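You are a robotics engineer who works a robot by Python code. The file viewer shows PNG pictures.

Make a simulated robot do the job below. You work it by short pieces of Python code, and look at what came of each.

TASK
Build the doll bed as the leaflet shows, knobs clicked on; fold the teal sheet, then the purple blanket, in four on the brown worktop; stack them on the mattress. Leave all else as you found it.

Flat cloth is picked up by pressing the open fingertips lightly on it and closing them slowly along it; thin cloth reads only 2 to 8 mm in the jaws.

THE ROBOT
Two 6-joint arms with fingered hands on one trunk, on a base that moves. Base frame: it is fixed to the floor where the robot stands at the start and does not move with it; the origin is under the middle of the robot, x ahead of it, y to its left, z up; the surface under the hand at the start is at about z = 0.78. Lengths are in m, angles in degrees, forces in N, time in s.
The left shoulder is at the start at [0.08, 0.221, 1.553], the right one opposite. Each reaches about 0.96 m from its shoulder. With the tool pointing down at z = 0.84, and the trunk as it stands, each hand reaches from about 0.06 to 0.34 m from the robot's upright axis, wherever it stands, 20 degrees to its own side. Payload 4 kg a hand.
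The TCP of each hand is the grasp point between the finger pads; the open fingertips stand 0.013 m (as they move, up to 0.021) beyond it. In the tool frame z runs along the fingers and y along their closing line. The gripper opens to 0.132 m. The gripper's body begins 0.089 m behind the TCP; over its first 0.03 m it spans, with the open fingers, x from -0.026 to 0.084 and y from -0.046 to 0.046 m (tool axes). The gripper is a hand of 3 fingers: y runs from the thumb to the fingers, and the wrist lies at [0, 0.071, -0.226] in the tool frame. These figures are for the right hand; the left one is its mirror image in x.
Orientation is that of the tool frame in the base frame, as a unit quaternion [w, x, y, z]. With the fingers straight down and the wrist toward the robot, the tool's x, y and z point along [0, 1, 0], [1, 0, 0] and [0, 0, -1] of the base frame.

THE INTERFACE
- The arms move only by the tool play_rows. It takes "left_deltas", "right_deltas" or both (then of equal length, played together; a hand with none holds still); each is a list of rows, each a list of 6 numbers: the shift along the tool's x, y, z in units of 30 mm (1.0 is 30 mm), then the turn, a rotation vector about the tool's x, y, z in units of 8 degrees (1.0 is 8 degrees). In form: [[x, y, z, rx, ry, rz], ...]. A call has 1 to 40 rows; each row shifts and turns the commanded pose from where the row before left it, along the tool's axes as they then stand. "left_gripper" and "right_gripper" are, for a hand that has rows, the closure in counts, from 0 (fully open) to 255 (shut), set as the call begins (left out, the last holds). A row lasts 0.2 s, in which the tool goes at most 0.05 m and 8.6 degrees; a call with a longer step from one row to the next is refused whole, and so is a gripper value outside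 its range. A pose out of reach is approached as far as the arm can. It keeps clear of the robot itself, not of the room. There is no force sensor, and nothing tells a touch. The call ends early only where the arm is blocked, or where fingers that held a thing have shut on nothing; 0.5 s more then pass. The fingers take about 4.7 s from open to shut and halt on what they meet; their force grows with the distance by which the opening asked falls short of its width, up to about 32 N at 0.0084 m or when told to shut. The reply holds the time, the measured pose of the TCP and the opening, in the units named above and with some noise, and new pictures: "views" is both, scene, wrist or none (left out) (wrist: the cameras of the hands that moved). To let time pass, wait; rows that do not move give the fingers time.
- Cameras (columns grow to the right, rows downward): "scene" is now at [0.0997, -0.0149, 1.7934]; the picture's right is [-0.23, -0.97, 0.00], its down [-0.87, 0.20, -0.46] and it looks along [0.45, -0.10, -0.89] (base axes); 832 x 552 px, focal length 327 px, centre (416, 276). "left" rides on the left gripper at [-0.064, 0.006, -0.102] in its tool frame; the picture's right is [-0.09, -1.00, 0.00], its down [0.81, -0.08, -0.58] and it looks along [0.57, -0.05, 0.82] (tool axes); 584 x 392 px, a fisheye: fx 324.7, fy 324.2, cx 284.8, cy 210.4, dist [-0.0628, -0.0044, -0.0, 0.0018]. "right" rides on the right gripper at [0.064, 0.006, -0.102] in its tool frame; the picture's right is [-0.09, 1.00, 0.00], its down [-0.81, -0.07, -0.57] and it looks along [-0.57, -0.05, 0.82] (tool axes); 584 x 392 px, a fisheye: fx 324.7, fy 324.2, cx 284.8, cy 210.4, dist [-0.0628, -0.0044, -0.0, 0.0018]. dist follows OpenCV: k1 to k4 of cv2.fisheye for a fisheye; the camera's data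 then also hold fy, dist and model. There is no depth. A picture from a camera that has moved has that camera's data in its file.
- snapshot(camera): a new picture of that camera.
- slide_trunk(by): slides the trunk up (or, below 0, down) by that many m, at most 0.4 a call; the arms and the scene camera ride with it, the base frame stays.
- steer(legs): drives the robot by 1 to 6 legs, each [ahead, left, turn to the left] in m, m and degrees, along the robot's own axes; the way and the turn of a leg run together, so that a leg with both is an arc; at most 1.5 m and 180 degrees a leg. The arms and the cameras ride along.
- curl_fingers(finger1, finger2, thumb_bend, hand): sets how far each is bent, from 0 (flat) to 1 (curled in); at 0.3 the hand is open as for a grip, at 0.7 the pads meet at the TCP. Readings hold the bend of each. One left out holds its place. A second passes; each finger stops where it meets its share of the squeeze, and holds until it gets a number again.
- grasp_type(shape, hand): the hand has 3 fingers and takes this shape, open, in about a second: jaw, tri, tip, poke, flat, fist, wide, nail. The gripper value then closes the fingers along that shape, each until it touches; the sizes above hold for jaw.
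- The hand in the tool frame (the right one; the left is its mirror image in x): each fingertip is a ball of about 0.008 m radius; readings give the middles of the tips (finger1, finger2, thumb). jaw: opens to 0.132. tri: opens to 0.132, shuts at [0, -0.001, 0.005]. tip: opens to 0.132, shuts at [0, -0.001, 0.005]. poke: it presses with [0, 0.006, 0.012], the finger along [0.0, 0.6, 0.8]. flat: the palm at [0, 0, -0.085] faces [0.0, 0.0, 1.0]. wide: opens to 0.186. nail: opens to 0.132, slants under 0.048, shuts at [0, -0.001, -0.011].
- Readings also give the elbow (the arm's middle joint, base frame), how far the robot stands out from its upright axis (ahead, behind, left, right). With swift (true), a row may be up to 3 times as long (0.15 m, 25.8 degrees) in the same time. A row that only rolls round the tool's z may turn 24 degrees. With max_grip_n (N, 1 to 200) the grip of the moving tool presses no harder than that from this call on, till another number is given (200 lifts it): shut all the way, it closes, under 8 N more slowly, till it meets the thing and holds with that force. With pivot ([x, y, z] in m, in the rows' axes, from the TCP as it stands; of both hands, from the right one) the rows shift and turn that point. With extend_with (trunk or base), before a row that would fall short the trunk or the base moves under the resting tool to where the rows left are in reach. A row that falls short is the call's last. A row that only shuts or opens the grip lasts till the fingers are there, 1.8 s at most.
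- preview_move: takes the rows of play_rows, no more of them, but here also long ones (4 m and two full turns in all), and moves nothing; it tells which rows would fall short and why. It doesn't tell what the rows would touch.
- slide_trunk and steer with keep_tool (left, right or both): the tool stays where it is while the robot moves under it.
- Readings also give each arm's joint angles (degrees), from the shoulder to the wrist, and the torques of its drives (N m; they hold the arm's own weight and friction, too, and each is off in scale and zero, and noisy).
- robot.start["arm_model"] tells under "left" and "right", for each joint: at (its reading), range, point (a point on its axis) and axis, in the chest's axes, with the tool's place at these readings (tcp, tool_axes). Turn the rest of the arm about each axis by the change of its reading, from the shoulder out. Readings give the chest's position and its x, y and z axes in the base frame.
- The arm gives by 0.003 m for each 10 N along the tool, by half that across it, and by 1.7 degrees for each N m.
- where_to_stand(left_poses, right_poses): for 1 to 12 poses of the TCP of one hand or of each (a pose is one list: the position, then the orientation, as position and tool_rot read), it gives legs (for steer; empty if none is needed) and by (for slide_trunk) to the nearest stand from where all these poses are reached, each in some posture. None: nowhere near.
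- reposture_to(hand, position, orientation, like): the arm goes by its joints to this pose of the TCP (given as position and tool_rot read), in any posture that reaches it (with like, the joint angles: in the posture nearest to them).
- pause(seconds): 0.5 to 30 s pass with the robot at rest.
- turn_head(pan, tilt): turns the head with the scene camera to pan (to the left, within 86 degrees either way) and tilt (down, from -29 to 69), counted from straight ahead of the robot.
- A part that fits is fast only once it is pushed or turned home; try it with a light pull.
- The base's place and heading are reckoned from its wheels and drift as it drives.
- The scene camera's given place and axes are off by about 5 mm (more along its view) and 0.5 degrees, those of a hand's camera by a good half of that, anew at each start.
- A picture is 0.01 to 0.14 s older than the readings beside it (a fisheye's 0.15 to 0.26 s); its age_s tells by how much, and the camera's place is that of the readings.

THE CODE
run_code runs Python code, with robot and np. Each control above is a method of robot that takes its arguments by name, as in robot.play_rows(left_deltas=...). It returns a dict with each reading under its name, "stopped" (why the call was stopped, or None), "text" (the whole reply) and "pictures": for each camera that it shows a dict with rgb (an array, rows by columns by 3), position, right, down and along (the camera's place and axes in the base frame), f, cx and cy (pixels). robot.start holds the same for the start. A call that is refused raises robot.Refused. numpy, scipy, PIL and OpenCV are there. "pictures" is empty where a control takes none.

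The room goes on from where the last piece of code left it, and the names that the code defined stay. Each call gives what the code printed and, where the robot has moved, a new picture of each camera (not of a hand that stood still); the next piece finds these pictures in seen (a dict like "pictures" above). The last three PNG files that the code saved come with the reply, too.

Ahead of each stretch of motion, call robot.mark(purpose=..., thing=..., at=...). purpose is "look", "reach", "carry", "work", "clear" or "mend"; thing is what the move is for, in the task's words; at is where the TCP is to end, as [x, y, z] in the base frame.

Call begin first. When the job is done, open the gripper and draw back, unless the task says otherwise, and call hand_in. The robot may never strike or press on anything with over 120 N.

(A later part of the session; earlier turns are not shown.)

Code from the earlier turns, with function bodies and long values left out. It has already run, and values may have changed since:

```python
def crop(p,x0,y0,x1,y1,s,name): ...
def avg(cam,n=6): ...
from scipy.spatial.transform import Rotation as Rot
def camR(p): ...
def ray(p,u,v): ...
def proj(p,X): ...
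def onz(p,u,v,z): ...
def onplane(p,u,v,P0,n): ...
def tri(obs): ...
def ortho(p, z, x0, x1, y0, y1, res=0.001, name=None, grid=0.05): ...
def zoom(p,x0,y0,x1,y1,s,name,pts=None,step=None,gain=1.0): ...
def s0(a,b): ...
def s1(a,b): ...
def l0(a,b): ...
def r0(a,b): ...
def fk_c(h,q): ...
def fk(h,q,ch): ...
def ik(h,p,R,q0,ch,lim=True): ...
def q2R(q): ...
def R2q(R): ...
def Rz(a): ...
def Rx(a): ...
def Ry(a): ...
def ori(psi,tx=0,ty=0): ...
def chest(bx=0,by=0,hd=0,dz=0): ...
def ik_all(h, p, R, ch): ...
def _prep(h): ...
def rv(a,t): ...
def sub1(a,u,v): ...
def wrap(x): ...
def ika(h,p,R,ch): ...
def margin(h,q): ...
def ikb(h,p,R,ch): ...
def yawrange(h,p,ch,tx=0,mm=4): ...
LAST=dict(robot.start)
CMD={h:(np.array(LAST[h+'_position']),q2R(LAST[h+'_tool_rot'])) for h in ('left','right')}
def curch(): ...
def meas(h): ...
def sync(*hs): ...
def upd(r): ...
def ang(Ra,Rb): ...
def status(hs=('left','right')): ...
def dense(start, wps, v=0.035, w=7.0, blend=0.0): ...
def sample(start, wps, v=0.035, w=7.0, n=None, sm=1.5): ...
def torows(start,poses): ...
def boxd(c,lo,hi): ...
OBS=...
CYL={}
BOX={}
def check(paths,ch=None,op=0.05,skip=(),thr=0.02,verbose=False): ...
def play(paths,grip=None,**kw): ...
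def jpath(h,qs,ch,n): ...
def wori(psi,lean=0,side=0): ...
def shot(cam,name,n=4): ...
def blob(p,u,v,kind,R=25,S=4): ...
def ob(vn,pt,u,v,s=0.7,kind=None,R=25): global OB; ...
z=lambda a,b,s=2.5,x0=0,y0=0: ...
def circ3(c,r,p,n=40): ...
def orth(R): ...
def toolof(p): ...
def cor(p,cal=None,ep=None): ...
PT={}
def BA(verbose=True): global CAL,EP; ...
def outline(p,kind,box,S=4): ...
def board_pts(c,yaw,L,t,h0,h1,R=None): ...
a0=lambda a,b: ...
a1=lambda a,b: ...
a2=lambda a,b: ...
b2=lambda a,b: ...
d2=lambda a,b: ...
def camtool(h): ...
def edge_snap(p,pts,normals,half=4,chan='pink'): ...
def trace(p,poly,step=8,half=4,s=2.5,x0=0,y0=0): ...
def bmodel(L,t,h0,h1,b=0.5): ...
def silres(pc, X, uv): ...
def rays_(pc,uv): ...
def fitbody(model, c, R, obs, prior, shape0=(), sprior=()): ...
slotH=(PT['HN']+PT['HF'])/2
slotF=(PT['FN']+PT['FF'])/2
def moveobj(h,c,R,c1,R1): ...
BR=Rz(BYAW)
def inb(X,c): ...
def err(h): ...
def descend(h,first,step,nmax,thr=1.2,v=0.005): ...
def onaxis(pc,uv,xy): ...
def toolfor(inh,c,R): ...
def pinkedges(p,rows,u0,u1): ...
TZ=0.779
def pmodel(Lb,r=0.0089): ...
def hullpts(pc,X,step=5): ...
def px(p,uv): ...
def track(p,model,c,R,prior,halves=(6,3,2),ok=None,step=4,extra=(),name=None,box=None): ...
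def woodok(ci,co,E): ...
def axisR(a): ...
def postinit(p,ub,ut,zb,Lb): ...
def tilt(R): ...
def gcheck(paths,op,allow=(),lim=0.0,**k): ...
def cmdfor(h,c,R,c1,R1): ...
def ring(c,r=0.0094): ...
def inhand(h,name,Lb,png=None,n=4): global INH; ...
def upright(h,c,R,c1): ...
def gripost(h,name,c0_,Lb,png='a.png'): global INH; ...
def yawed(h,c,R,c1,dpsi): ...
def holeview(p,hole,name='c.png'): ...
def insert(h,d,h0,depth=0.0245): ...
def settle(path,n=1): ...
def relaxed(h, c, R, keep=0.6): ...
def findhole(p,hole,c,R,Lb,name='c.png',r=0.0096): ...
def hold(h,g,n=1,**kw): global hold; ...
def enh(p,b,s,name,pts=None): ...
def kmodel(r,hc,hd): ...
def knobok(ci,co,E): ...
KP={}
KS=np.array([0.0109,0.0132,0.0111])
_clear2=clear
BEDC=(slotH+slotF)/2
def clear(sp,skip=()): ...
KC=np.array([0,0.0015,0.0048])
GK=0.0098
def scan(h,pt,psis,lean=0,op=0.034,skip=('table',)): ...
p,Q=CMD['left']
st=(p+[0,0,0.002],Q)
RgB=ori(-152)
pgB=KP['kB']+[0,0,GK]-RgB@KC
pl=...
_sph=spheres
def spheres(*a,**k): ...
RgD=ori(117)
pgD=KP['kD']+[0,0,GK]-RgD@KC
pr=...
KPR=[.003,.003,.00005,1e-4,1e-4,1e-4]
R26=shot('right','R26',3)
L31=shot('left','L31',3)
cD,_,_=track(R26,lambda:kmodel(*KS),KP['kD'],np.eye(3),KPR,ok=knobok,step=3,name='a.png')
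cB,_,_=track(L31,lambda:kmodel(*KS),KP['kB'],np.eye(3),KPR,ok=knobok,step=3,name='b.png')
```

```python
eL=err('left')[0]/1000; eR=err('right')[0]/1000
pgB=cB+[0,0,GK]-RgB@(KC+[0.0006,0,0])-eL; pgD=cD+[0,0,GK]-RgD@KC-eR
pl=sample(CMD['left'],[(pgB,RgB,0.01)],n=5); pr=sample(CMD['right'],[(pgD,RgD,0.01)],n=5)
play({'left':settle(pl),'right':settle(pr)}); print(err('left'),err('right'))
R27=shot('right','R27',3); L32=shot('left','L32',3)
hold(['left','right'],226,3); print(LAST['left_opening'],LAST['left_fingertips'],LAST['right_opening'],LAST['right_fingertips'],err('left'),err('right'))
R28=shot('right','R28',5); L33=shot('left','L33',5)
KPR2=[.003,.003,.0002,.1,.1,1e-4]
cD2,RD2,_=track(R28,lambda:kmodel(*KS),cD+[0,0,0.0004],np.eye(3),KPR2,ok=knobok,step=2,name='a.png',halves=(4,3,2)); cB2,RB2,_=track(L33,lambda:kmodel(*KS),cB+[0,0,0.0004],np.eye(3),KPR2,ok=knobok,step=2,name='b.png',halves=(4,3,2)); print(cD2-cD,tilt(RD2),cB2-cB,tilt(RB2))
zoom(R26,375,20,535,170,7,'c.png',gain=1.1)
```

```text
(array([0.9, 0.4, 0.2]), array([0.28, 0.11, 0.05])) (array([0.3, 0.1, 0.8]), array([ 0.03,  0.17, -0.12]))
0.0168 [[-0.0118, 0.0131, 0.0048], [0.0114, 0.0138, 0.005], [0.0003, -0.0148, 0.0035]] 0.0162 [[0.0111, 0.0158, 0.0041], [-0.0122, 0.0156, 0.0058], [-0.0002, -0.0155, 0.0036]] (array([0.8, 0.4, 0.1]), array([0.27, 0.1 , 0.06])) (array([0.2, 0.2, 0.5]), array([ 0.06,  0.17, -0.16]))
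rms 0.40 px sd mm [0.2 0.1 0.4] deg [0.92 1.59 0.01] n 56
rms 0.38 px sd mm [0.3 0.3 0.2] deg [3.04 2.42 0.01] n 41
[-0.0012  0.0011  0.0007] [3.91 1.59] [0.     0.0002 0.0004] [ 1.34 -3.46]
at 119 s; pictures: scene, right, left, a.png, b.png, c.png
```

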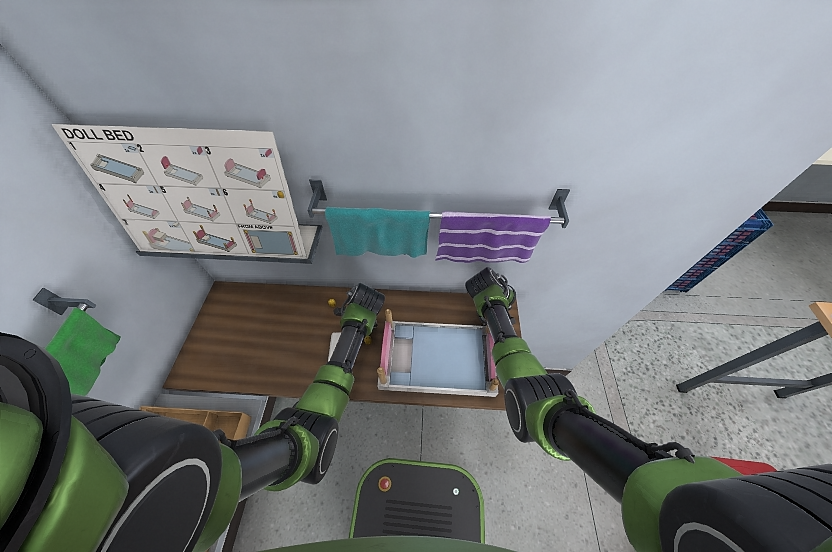

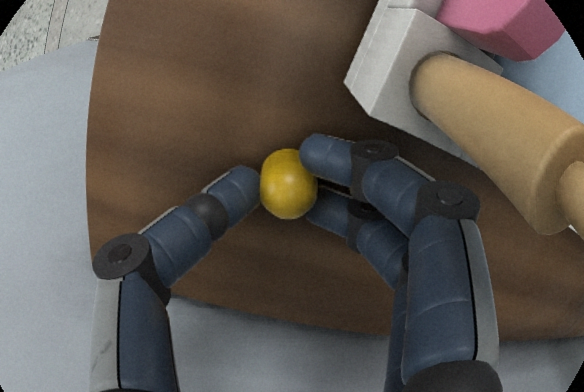

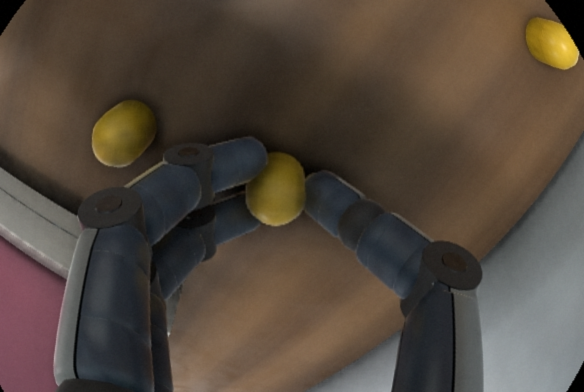

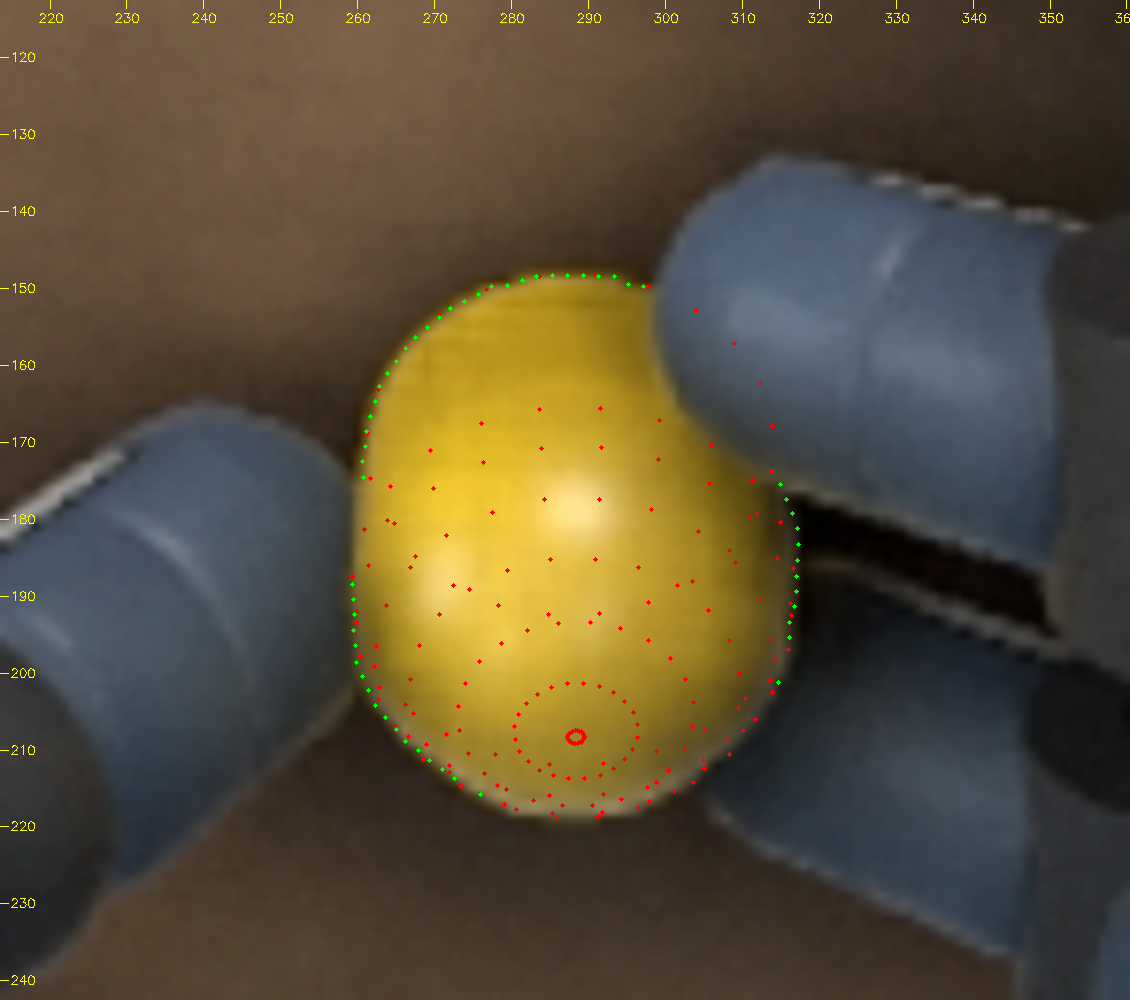

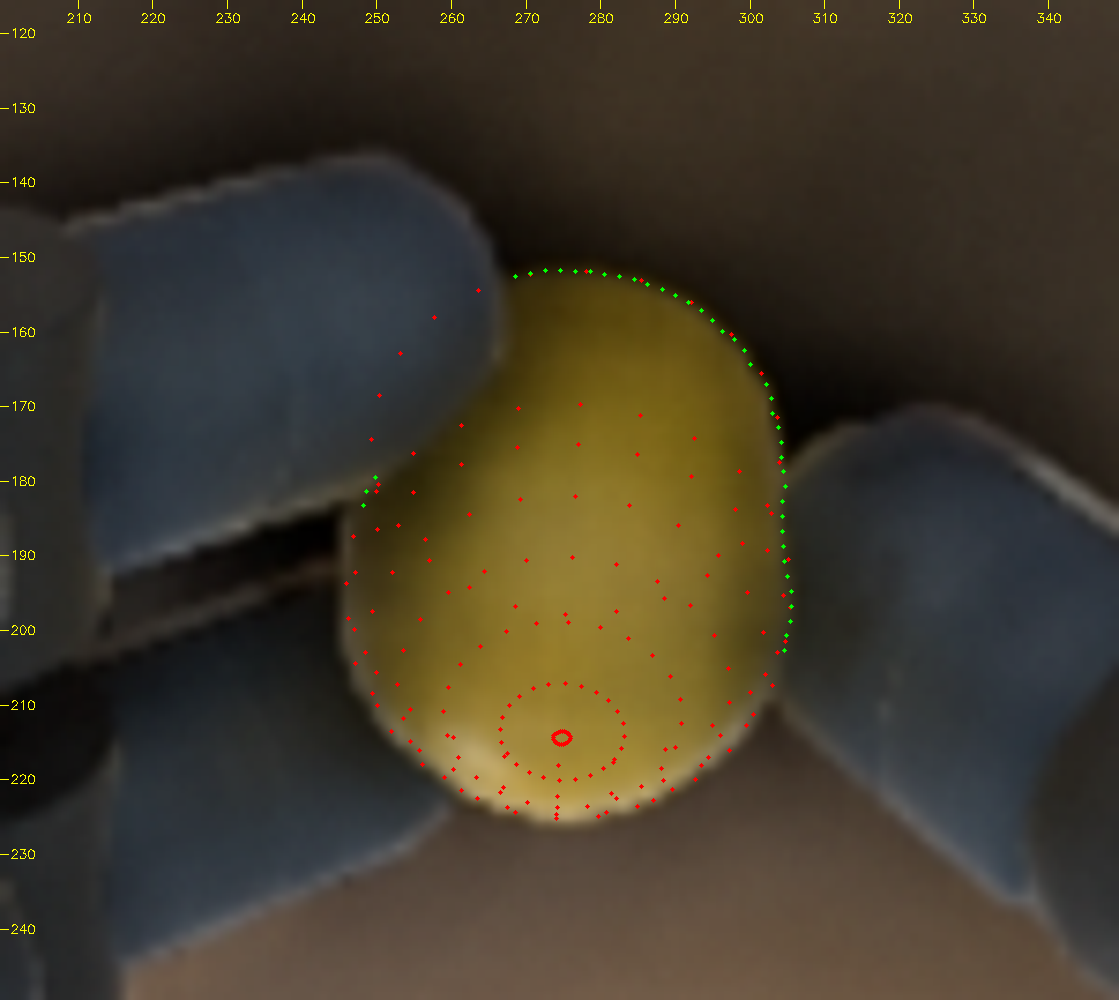

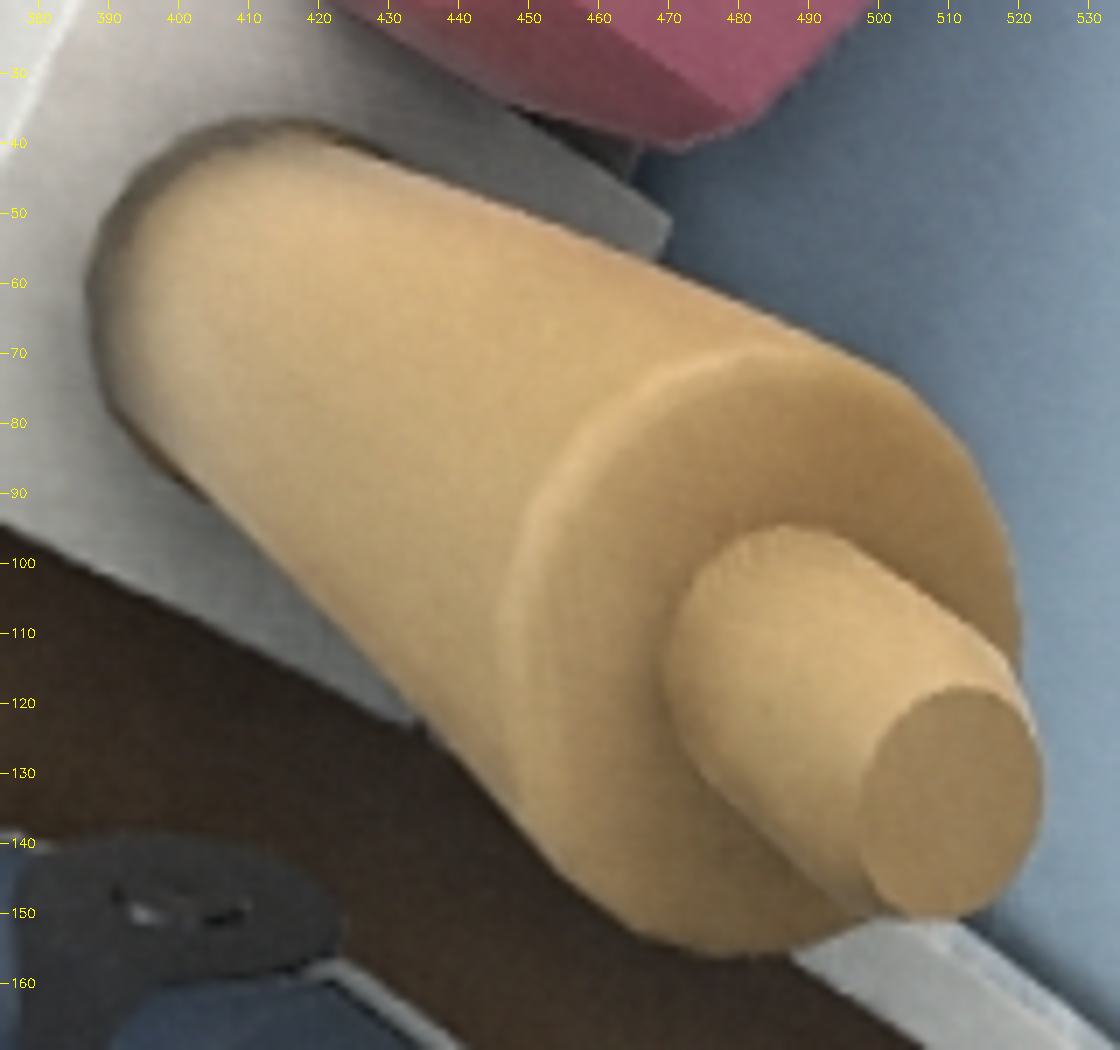

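```python
def knobpose(p,c0_,R0_=None,png=None,sz=0.0004):
    t,Q=toolof(p); F=Q@Rx(180) if R0_ is None else R0_   # body axes: x along the tool's x
    c,R,_=track(p,lambda:kmodel(*KS),c0_,F,[.003,.003,sz,.1,.01,1e-4],ok=lambda ci,co,E:((ci[:,0]+ci[:,1])/2-ci[:,2]>0.3*ci[:,0])&(((ci[:,0]-ci[:,2])-(co[:,0]-co[:,2]))>12)&~((co[:,2]>co[:,0]+8)&(E[:,1]<180)&(np.abs(E[:,0]-284)>8)&(np.sign(E[:,0]-284)==(1 if p['cam']=='right' else -1))),step=2,name=png,halves=(4,3,2))
    print('  in hand',np.round(Q.T@(c-t)*1000,1),'tilt in hand',np.round(np.degrees((Q.T@R[:,2])[:2]),1)); return c,R,(Q.T@(c-t),Q.T@R)
cD2,RD2,KIN_R=knobpose(R28,cD+[0,0,0.0003],png='a.png'); cB2,RB2,KIN_L=knobpose(L33,cB+[0,0,0.0003],png='b.png')
pc=cor(R26)
for nm,q in(('peg',z(952,803,7,375,20)),('shoulder',z(760,652,7,375,20))): X=onaxis(pc,q,PT['FF']); print(nm,X,inb(onz(pc,*q,0.8785 if nm=='peg' else 0.8688),PT['FF']))
pegFF=onz(pc,*z(952,803,7,375,20),0.8785)
tg=yawed('right',cD2,RD2,pegFF+[0,0,0.016],0); p,Q=CMD['right']
pr=sample(CMD['right'],[(p+[0,0,0.012],Q,0.012),(p+[-0.002,-0.012,0.045],Rot.from_rotvec(Q[:,0]*np.radians(6)).as_matrix()@Q,0.025),(tg[0]+[0.025,-0.025,0.002],Rot.from_rotvec(Q[:,0]*np.radians(6)).as_matrix()@tg[1],0.025),(tg[0],tg[1],0.014)],v=0.03)
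print([np.round(a+b@KIN_R[0],3) for a,b in pr])
gcheck({'right':pr},0.017,allow=('kD',))
```

```text
rms 0.36 px sd mm [0.2 0.1 0.4] deg [0.56 0.64 0.01] n 89
  in hand [ 0.3  2.7 12.4] tilt in hand [-0.4  0. ]
rms 0.38 px sd mm [0.2 0.1 0.3] deg [0.6  0.6  0.01] n 88
  in hand [-0.4  2.6 12.4] tilt in hand [0.3 1. ]
peg [ 0.6629 -0.1649  0.8807] [-0.2  1.9 53.4]
shoulder [ 0.6631 -0.1649  0.87  ] [-0.1  0.8 43.7]
[array([ 0.722, -0.182,  0.785]), array([ 0.722, -0.185,  0.798]), array([ 0.72 , -0.192,  0.819]), array([ 0.714, -0.194,  0.841]), array([ 0.704, -0.192,  0.862]), array([ 0.694, -0.19 ,  0.883]), array([ 0.684, -0.185,  0.894]), array([ 0.675, -0.176,  0.895]), array([ 0.666, -0.167,  0.894]), array([ 0.663, -0.163,  0.894])]
right 10 rows; joint margin ((25.4), 9, array([ -15.,   10.,    0.,   89.,  -39.,  -90., -105.])) max step 7 | near: {'table': (0.005, 'tip', 0), 'purple': (-0.001, 'wrist', 1), 'post3': (0.004, 'fing', 4), 'kD': (-0.001, 'tip', 0), 'bed': (0.008, 'fing', 0)}
hand-hand (0.199, 3, 'wrist', 'wrist')
Traceback (most recent call last):
  File "code79", line 13, in <module>
    gcheck({'right':pr},0.017,allow=('kD',))
    ~~~~~~^^^^^^^^^^^^^^^^^^^^^^^^^^^^^^^^^^
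  File "code52", line 42, in gcheck
    assert not bad,'check failed'
           ^^^^^^^
AssertionError: check failed
at 119 s; pictures: a.png, b.png
```

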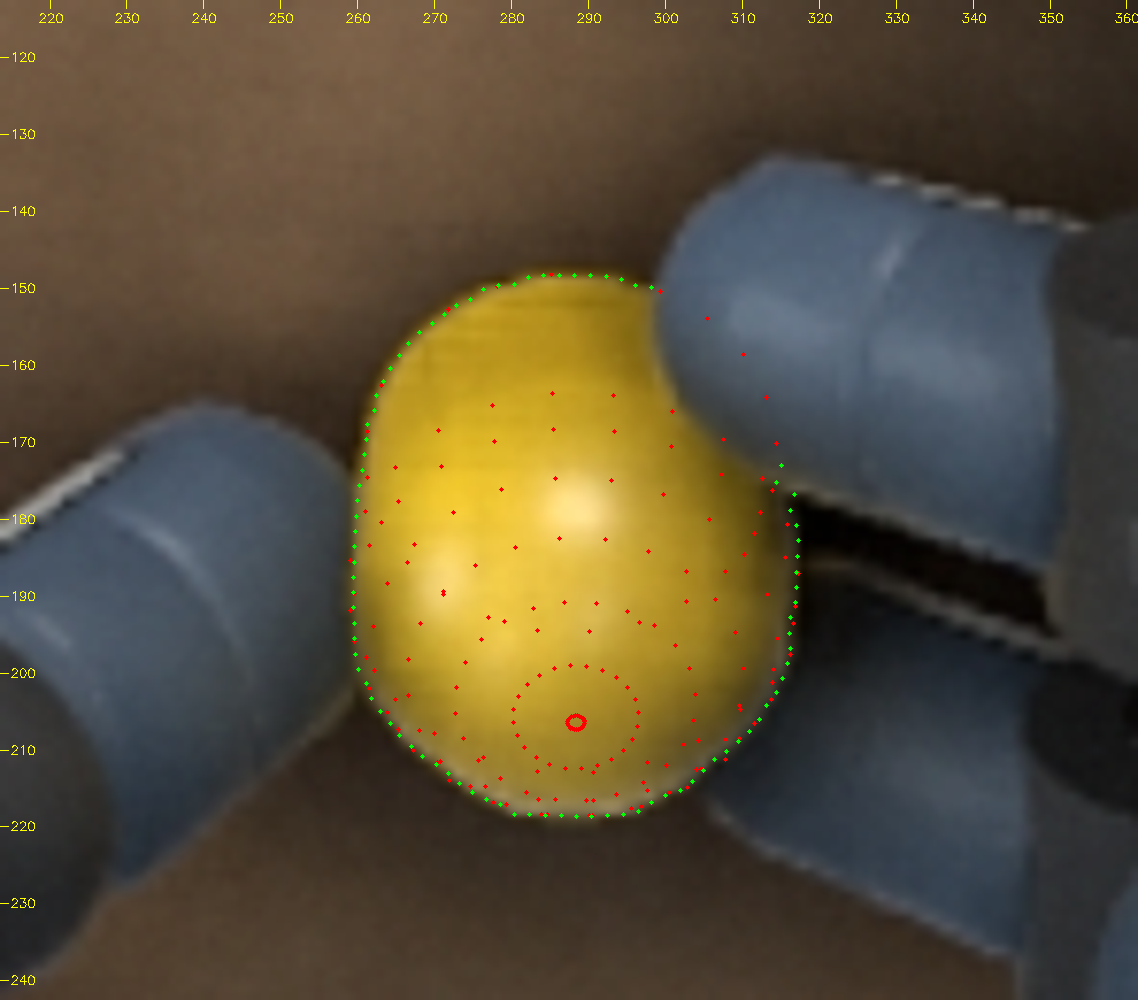

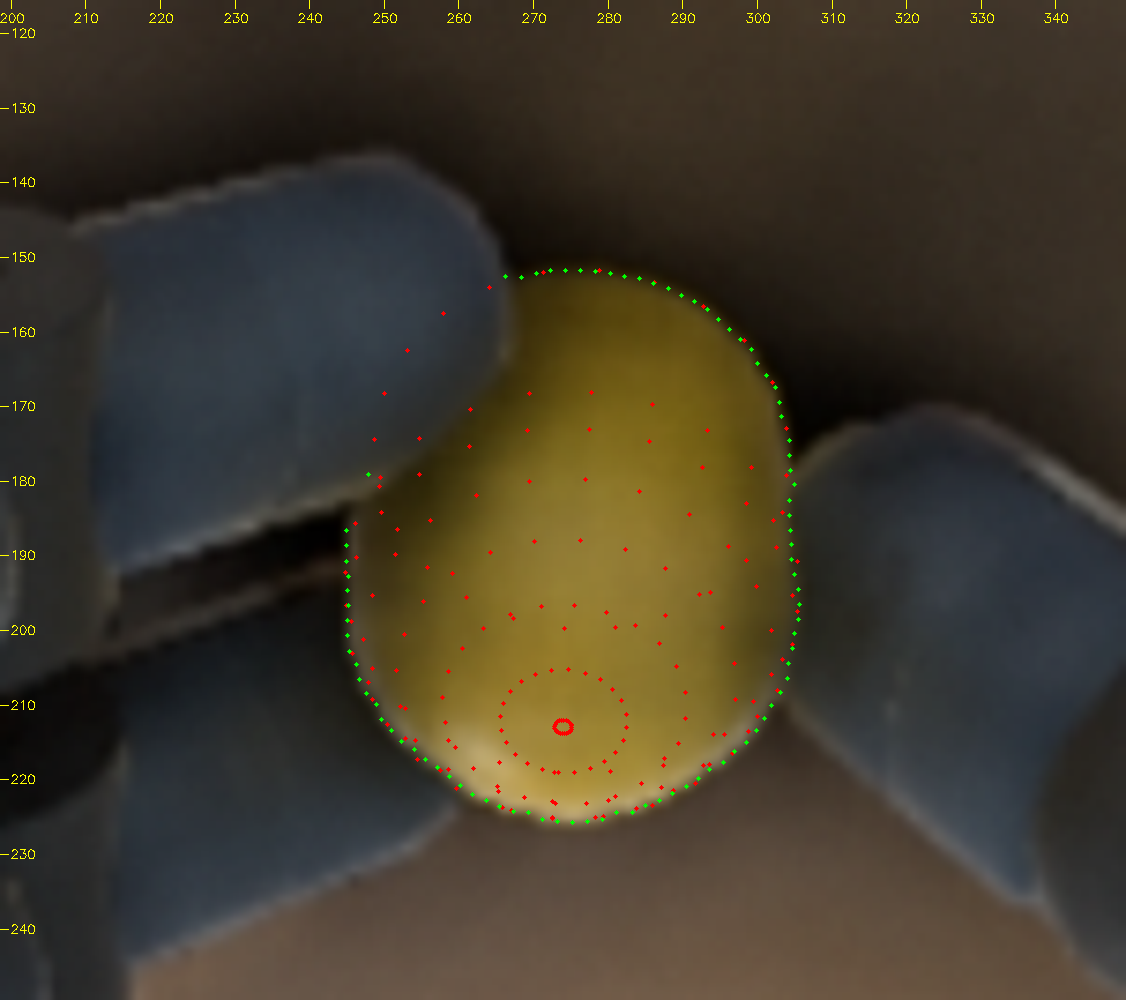

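```python
KS=np.array([0.01108,0.0134,0.0113])
cD2,RD2,KIN_R=knobpose(R28,cD+[0,0,0.0003],sz=0.00005); cB2,RB2,KIN_L=knobpose(L33,cB+[0,0,0.0003],sz=0.00005)
pegFF=np.r_[PT['FF'][:2],0.879]
tg=yawed('right',cD2,RD2,pegFF+[0,0,0.016],0); p,Q=CMD['right']
ln=lambda Q,a:Q@Rx(a)
pr=sample(CMD['right'],[(p+[0,0,0.008],Q,0.012),(p+[0.001,-0.012,0.035],ln(Q,8),0.022),(tg[0]+[0.028,-0.026,0.002],ln(tg[1],7),0.025),(tg[0],tg[1],0.014)],v=0.03)
gcheck({'right':pr},0.017,allow=('kD',))
robot.mark(purpose="carry", thing="knob", at=list(map(float,tg[0])))
play({'right':settle(pr,2)}); print(err('right'),LAST['right_opening'])
R29=shot('right','R29',6); t,Q=toolof(R29)
cK,RK,KIN_R=knobpose(R29,t+Q@KIN_R[0],Q@KIN_R[1],'a.png',0.00005)
def pegview(p,top,name='b.png',half=36):
    pc=cor(p); pts=np.vstack([ring(top,0.003),ring(top-[0,0,0.01],0.009)]); u,v=proj(pc,top-[0,0,0.006]); enh(p,(int(u-half),int(v-half),int(u+half),int(v+half)),1000/(2*half),name,proj(pc,pts))
pegview(R29,pegFF)
```

```text
rms 0.36 px sd mm [0.1 0.1 0.1] deg [0.55 0.54 0.01] n 89
  in hand [-0.7  2.6 14.3] tilt in hand [-0.4  0. ]
rms 0.38 px sd mm [0.1 0.1 0.1] deg [0.58 0.51 0.01] n 88
  in hand [ 0.7  2.6 14.3] tilt in hand [0.3 1. ]
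right 10 rows; joint margin ((25.2), 9, array([ -15.,   10.,    0.,   90.,  -39.,  -90., -105.])) max step 7 | near: {'table': (0.006, 'tip', 0), 'purple': (0.002, 'wrist', 1), 'post3': (0.003, 'fing', 3), 'kD': (-0.001, 'tip', 1), 'bed': (0.008, 'fing', 0)}
hand-hand (0.193, 2, 'wrist', 'wrist')
(array([ 0.5, -0.2,  0.8]), array([ 0.07,  0.37, -0.01])) 0.016
rms 0.45 px sd mm [0.1 0.1 0.1] deg [0.58 0.68 0.01] n 92
  in hand [-0.7  2.1 14.3] tilt in hand [1.3 2.1]
at 122 s; pictures: scene, right, a.png, b.png
```

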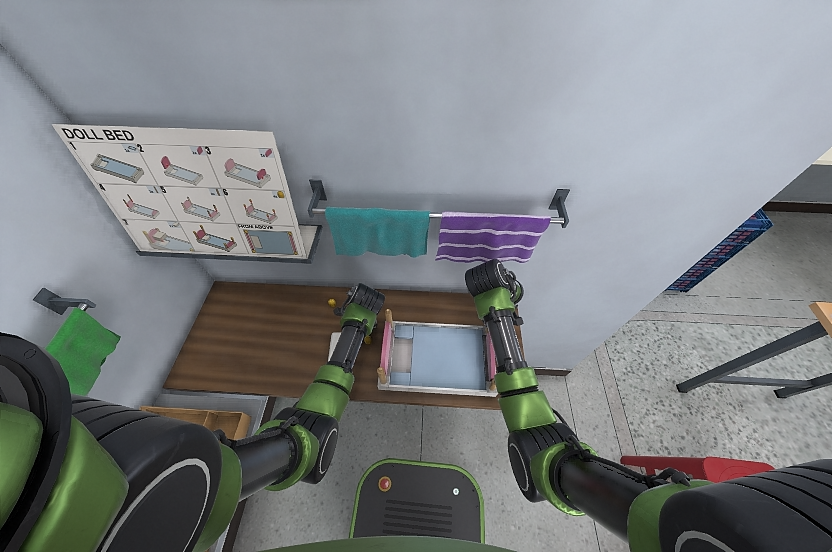

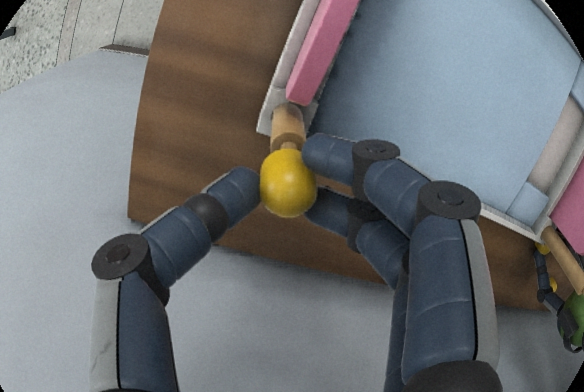

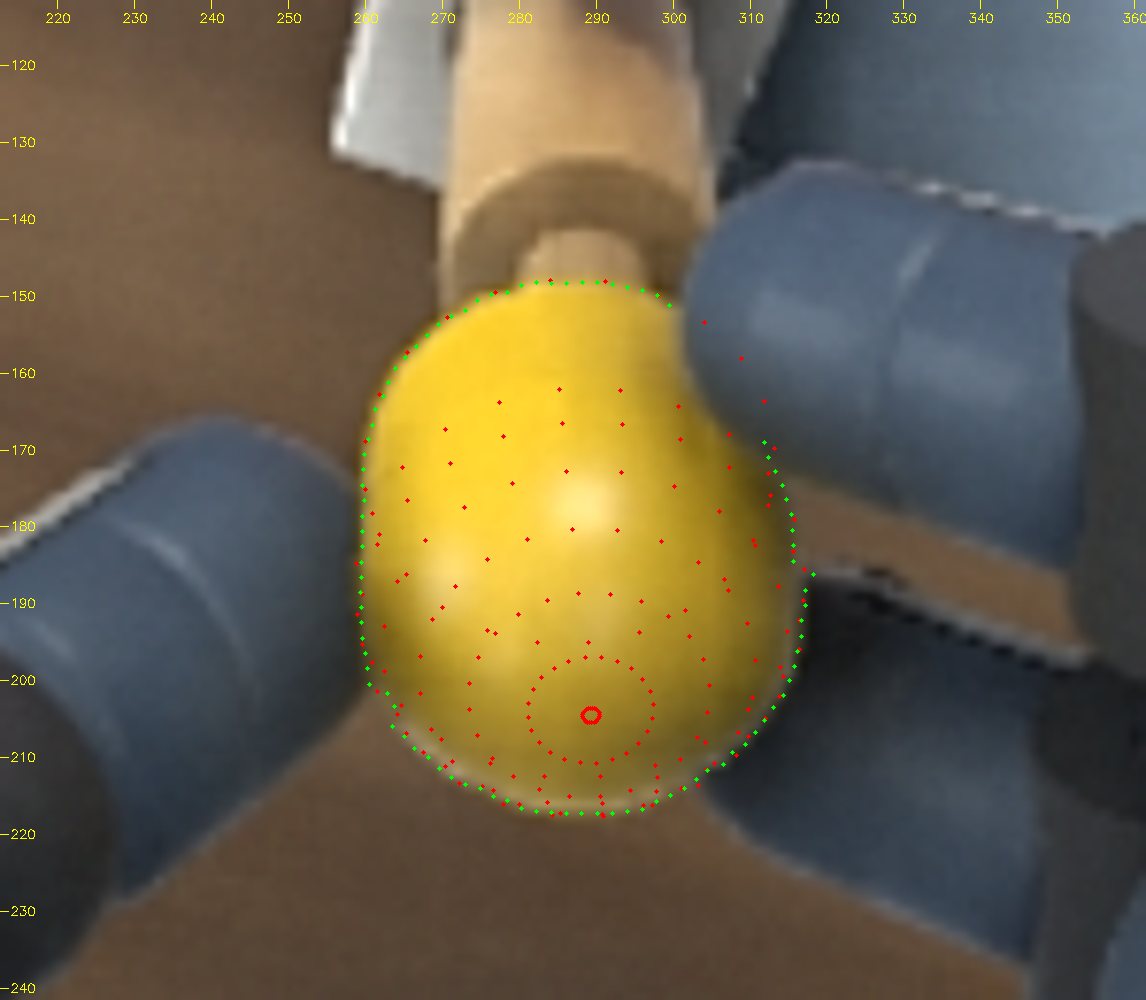

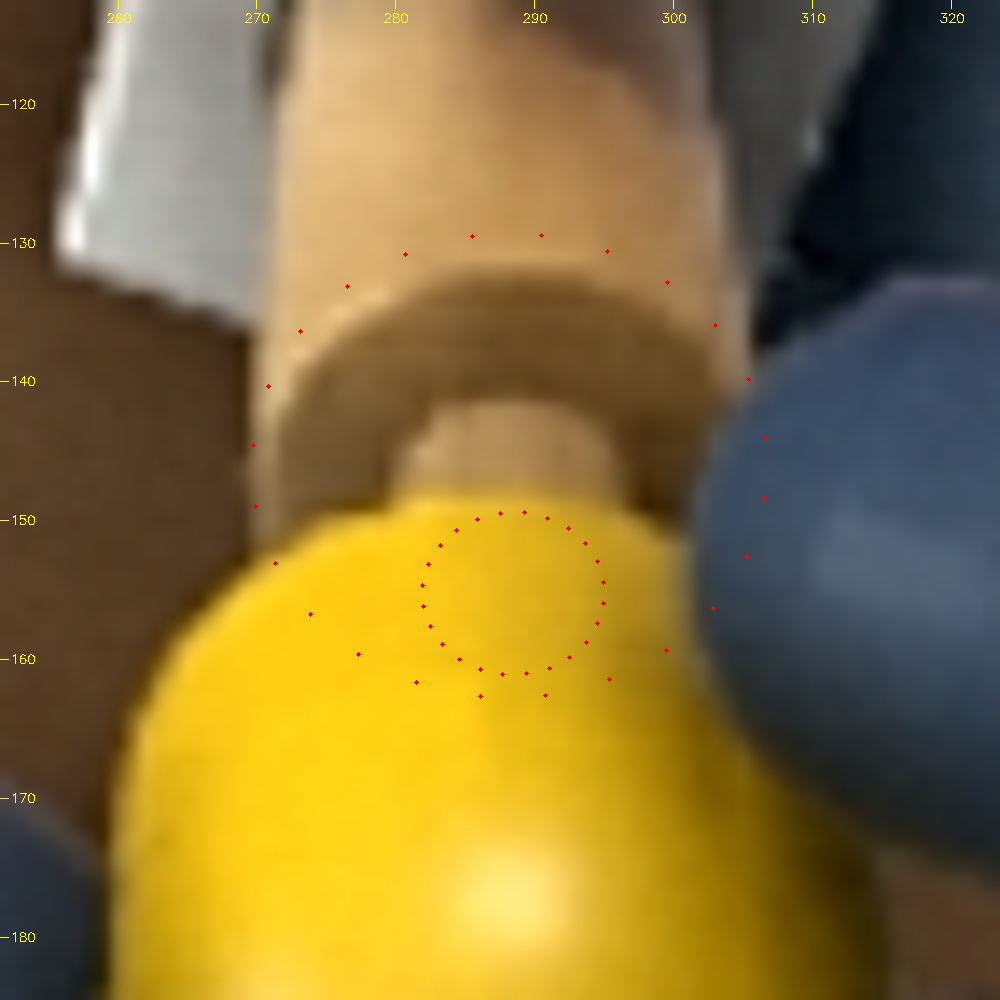

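```python
import inspect
print(cK,RK,KIN_R, pegFF)
print(CMD)
status()
```

```text
[ 0.6636 -0.1658  0.8952] [[-0.8905  0.4532 -0.0401]
 [-0.4541 -0.8908  0.0179]
 [-0.0277  0.0341  0.999 ]] (array([-0.0007,  0.0021,  0.0143]), array([[ 0.9997,  0.0003,  0.0232],
       [-0.0006, -0.9993,  0.0361],
       [ 0.0232, -0.0361, -0.9991]])) [ 0.6632 -0.1649  0.879 ]
{'left': (array([0.6802, 0.2074, 0.7937]), array([[ 0.4695, -0.8829,  0.    ],
       [-0.8829, -0.4695,  0.    ],
       [ 0.    ,  0.    , -1.    ]])), 'right': (array([ 0.6634, -0.1679,  0.9088]), array([[-0.891 , -0.454 ,  0.0096],
       [-0.454 ,  0.891 ,  0.0025],
       [-0.0096, -0.0021, -1.    ]]))}
t 122.1 stopped None chest [0.1219, -0.0004, 1.4732]
  left [0.6806 0.2061 0.795 ] err mm [ 0.4 -1.3  1.3] rot err [0.31 0.08 0.15] open 0.0151 q [-6.7, 7.5, 0.0, 74.6, -28.5, -51.0, -133.4] tq [-0.67, 14.01, 0.37, 7.31, -0.31, 0.4, -0.04]
  right [ 0.663  -0.1675  0.9105] err mm [-0.4  0.4  1.7] rot err [ 0.02  0.35 -0.04] open 0.016 q [-15.1, 9.8, 0.0, 91.1, -38.9, -90.6, -105.7] tq [0.4, 13.13, -0.6, 5.92, -0.69, 0.29, -0.15]
at 122 s; pictures: none, as the robot has not moved
```

```python
p=shot('right','R30',3)
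cK2,RK2,KIN2=knobpose(p,cK,RK,'a.png')
print(cK2,tilt(RK2) if 'tilt' in globals() else None)
pegview(p,np.array(pegFF),'b.png',half=45)
from PIL import Image
Image.fromarray(np.asarray(p['rgb']).astype(np.uint8)).resize((1168,784)).save('c.png')
```

```text
rms 0.38 px sd mm [0.2 0.1 0.3] deg [0.57 0.51 0.01] n 91
  in hand [-1.   2.1 14.8] tilt in hand [1.3 2.3]
[ 0.6638 -0.1658  0.8948] [-2.38  1.23]
at 122 s; pictures: a.png, b.png, c.png
```

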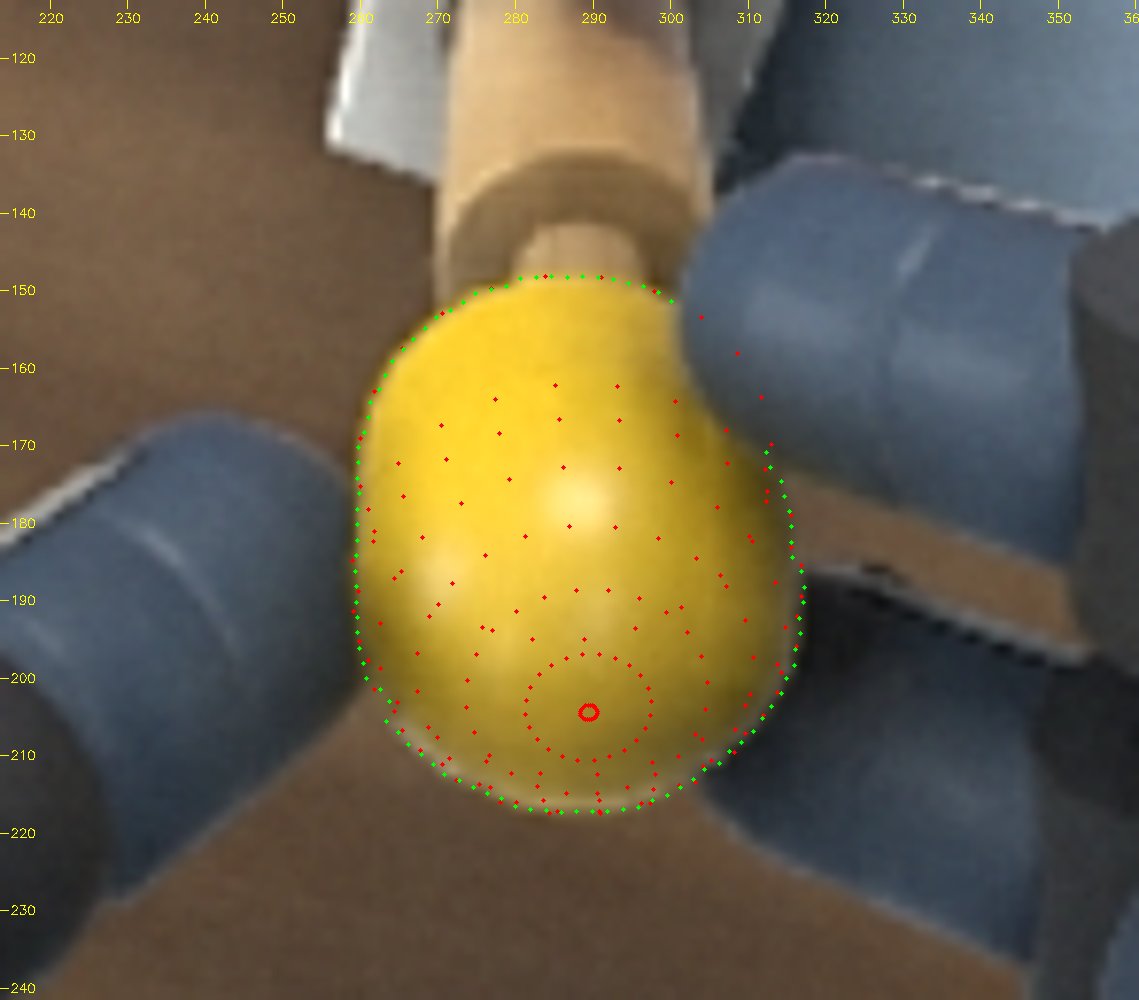

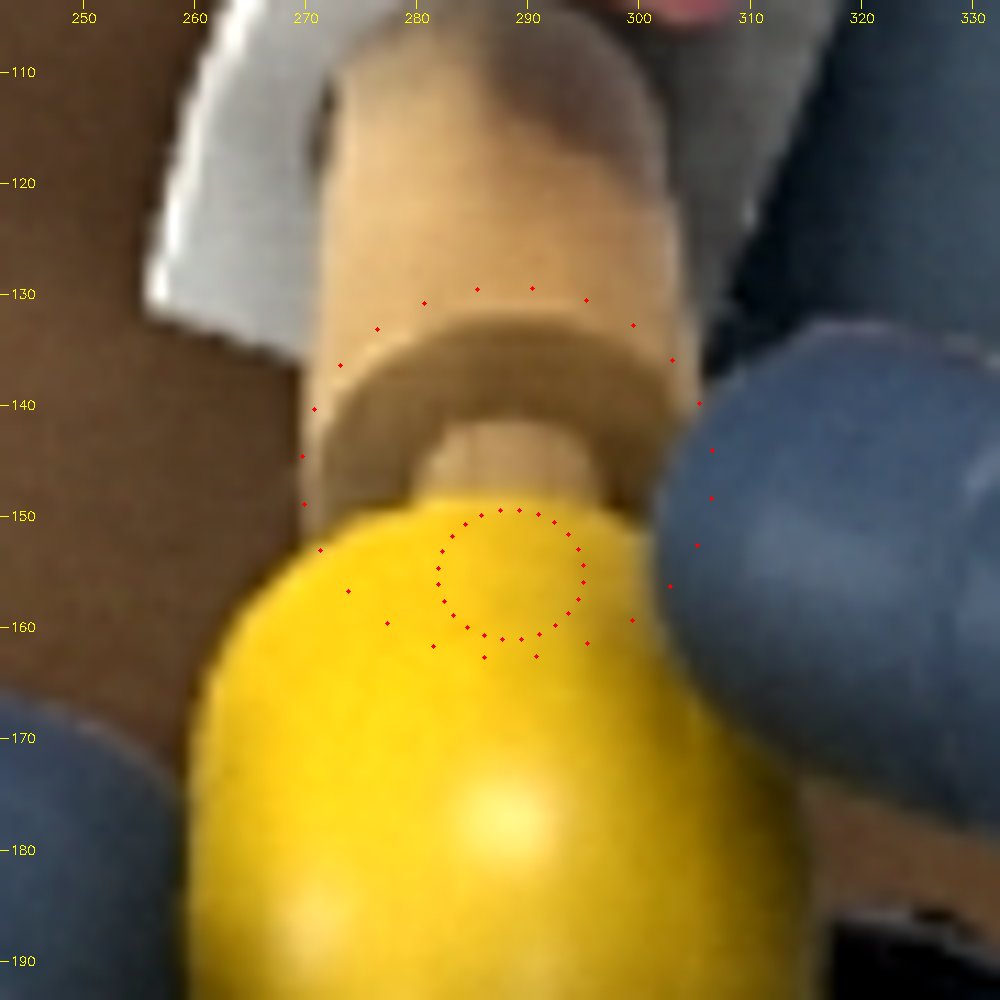

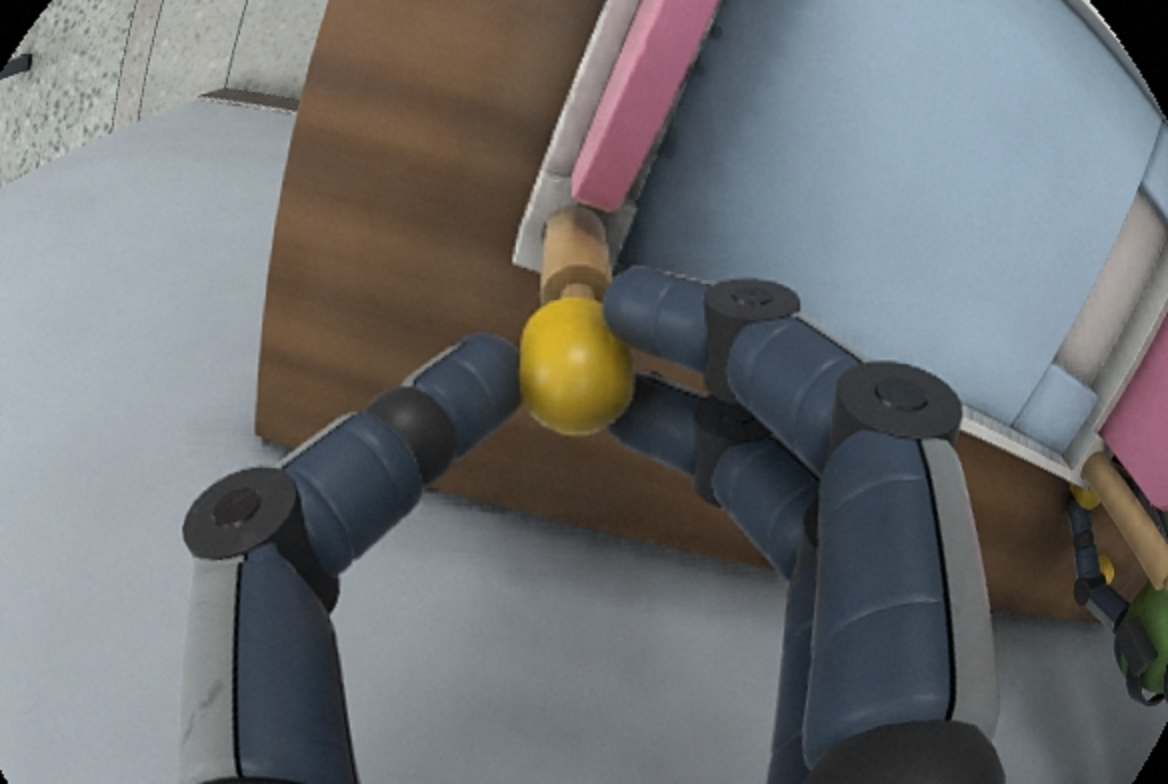

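```python
pc=cor(p)
a1=onz(pc,288.2,132.0,0.869); a2=onz(pc,288.2,141.3,0.869)
d=np.array(pegFF)[:2]-pc['position'][:2]; d/=np.linalg.norm(d)
print(a1[:2]+d*0.008,a2[:2]+d*0.00375,d)
tgt=np.array([*((a1[:2]+d*0.008+a2[:2]+d*0.00375)/2*0.6+0.4*np.array(pegFF)[:2]),0.881]); print(tgt)
cK=(cK+cK2)/2
g=upright('right',cK,RK2,tgt); print(g[0]-CMD['right'][0])
robot.mark(purpose='carry',thing='knob onto the far foot post',at=[float(x) for x in g[0]-[0,0,0.012]])
path=settle(sample(CMD['right'],[(g[0]+[0,0,0.004],g[1],0.006),(g[0],g[1],0.004)],sm=1),1)
gcheck({'right':path},op=0.016,allow=('FF','kD','bed','foot'))
play({'right':path}); print(err('right'))
p=shot('right','R31',3)
t,Q=camtool('right')
cK,RK,KIN_R=knobpose(p,t+Q@KIN2[0],Q@KIN2[1],'a.png'); print(cK,tilt(RK))
pegview(p,tgt-[0,0,0.002],'b.png',half=45)
```

```text
[ 0.6635 -0.1646] [ 0.6641 -0.1645] [0.9187 0.395 ]
[ 0.6635 -0.1647  0.881 ]
[ 0.0004  0.0008 -0.0141]
right 5 rows; joint margin ((25.2), 0, array([ -15.,   11.,    0.,   89.,  -38.,  -90., -105.])) max step 2 | near: {'post3': (0.006, 'tip', 4)}
hand-hand (0.207, 4, 'wrist', 'wrist')
(array([ 1. , -0.4,  0.3]), array([ 0.29, -0.09, -0.06]))
rms 0.45 px sd mm [0.2 0.1 0.3] deg [0.59 0.53 0.01] n 92
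  in hand [-1.1  2.  15.1] tilt in hand [1.1 2.4]
[ 0.6644 -0.1648  0.88  ] [-0.37 -0.05]
at 124 s; pictures: scene, right, a.png, b.png
```

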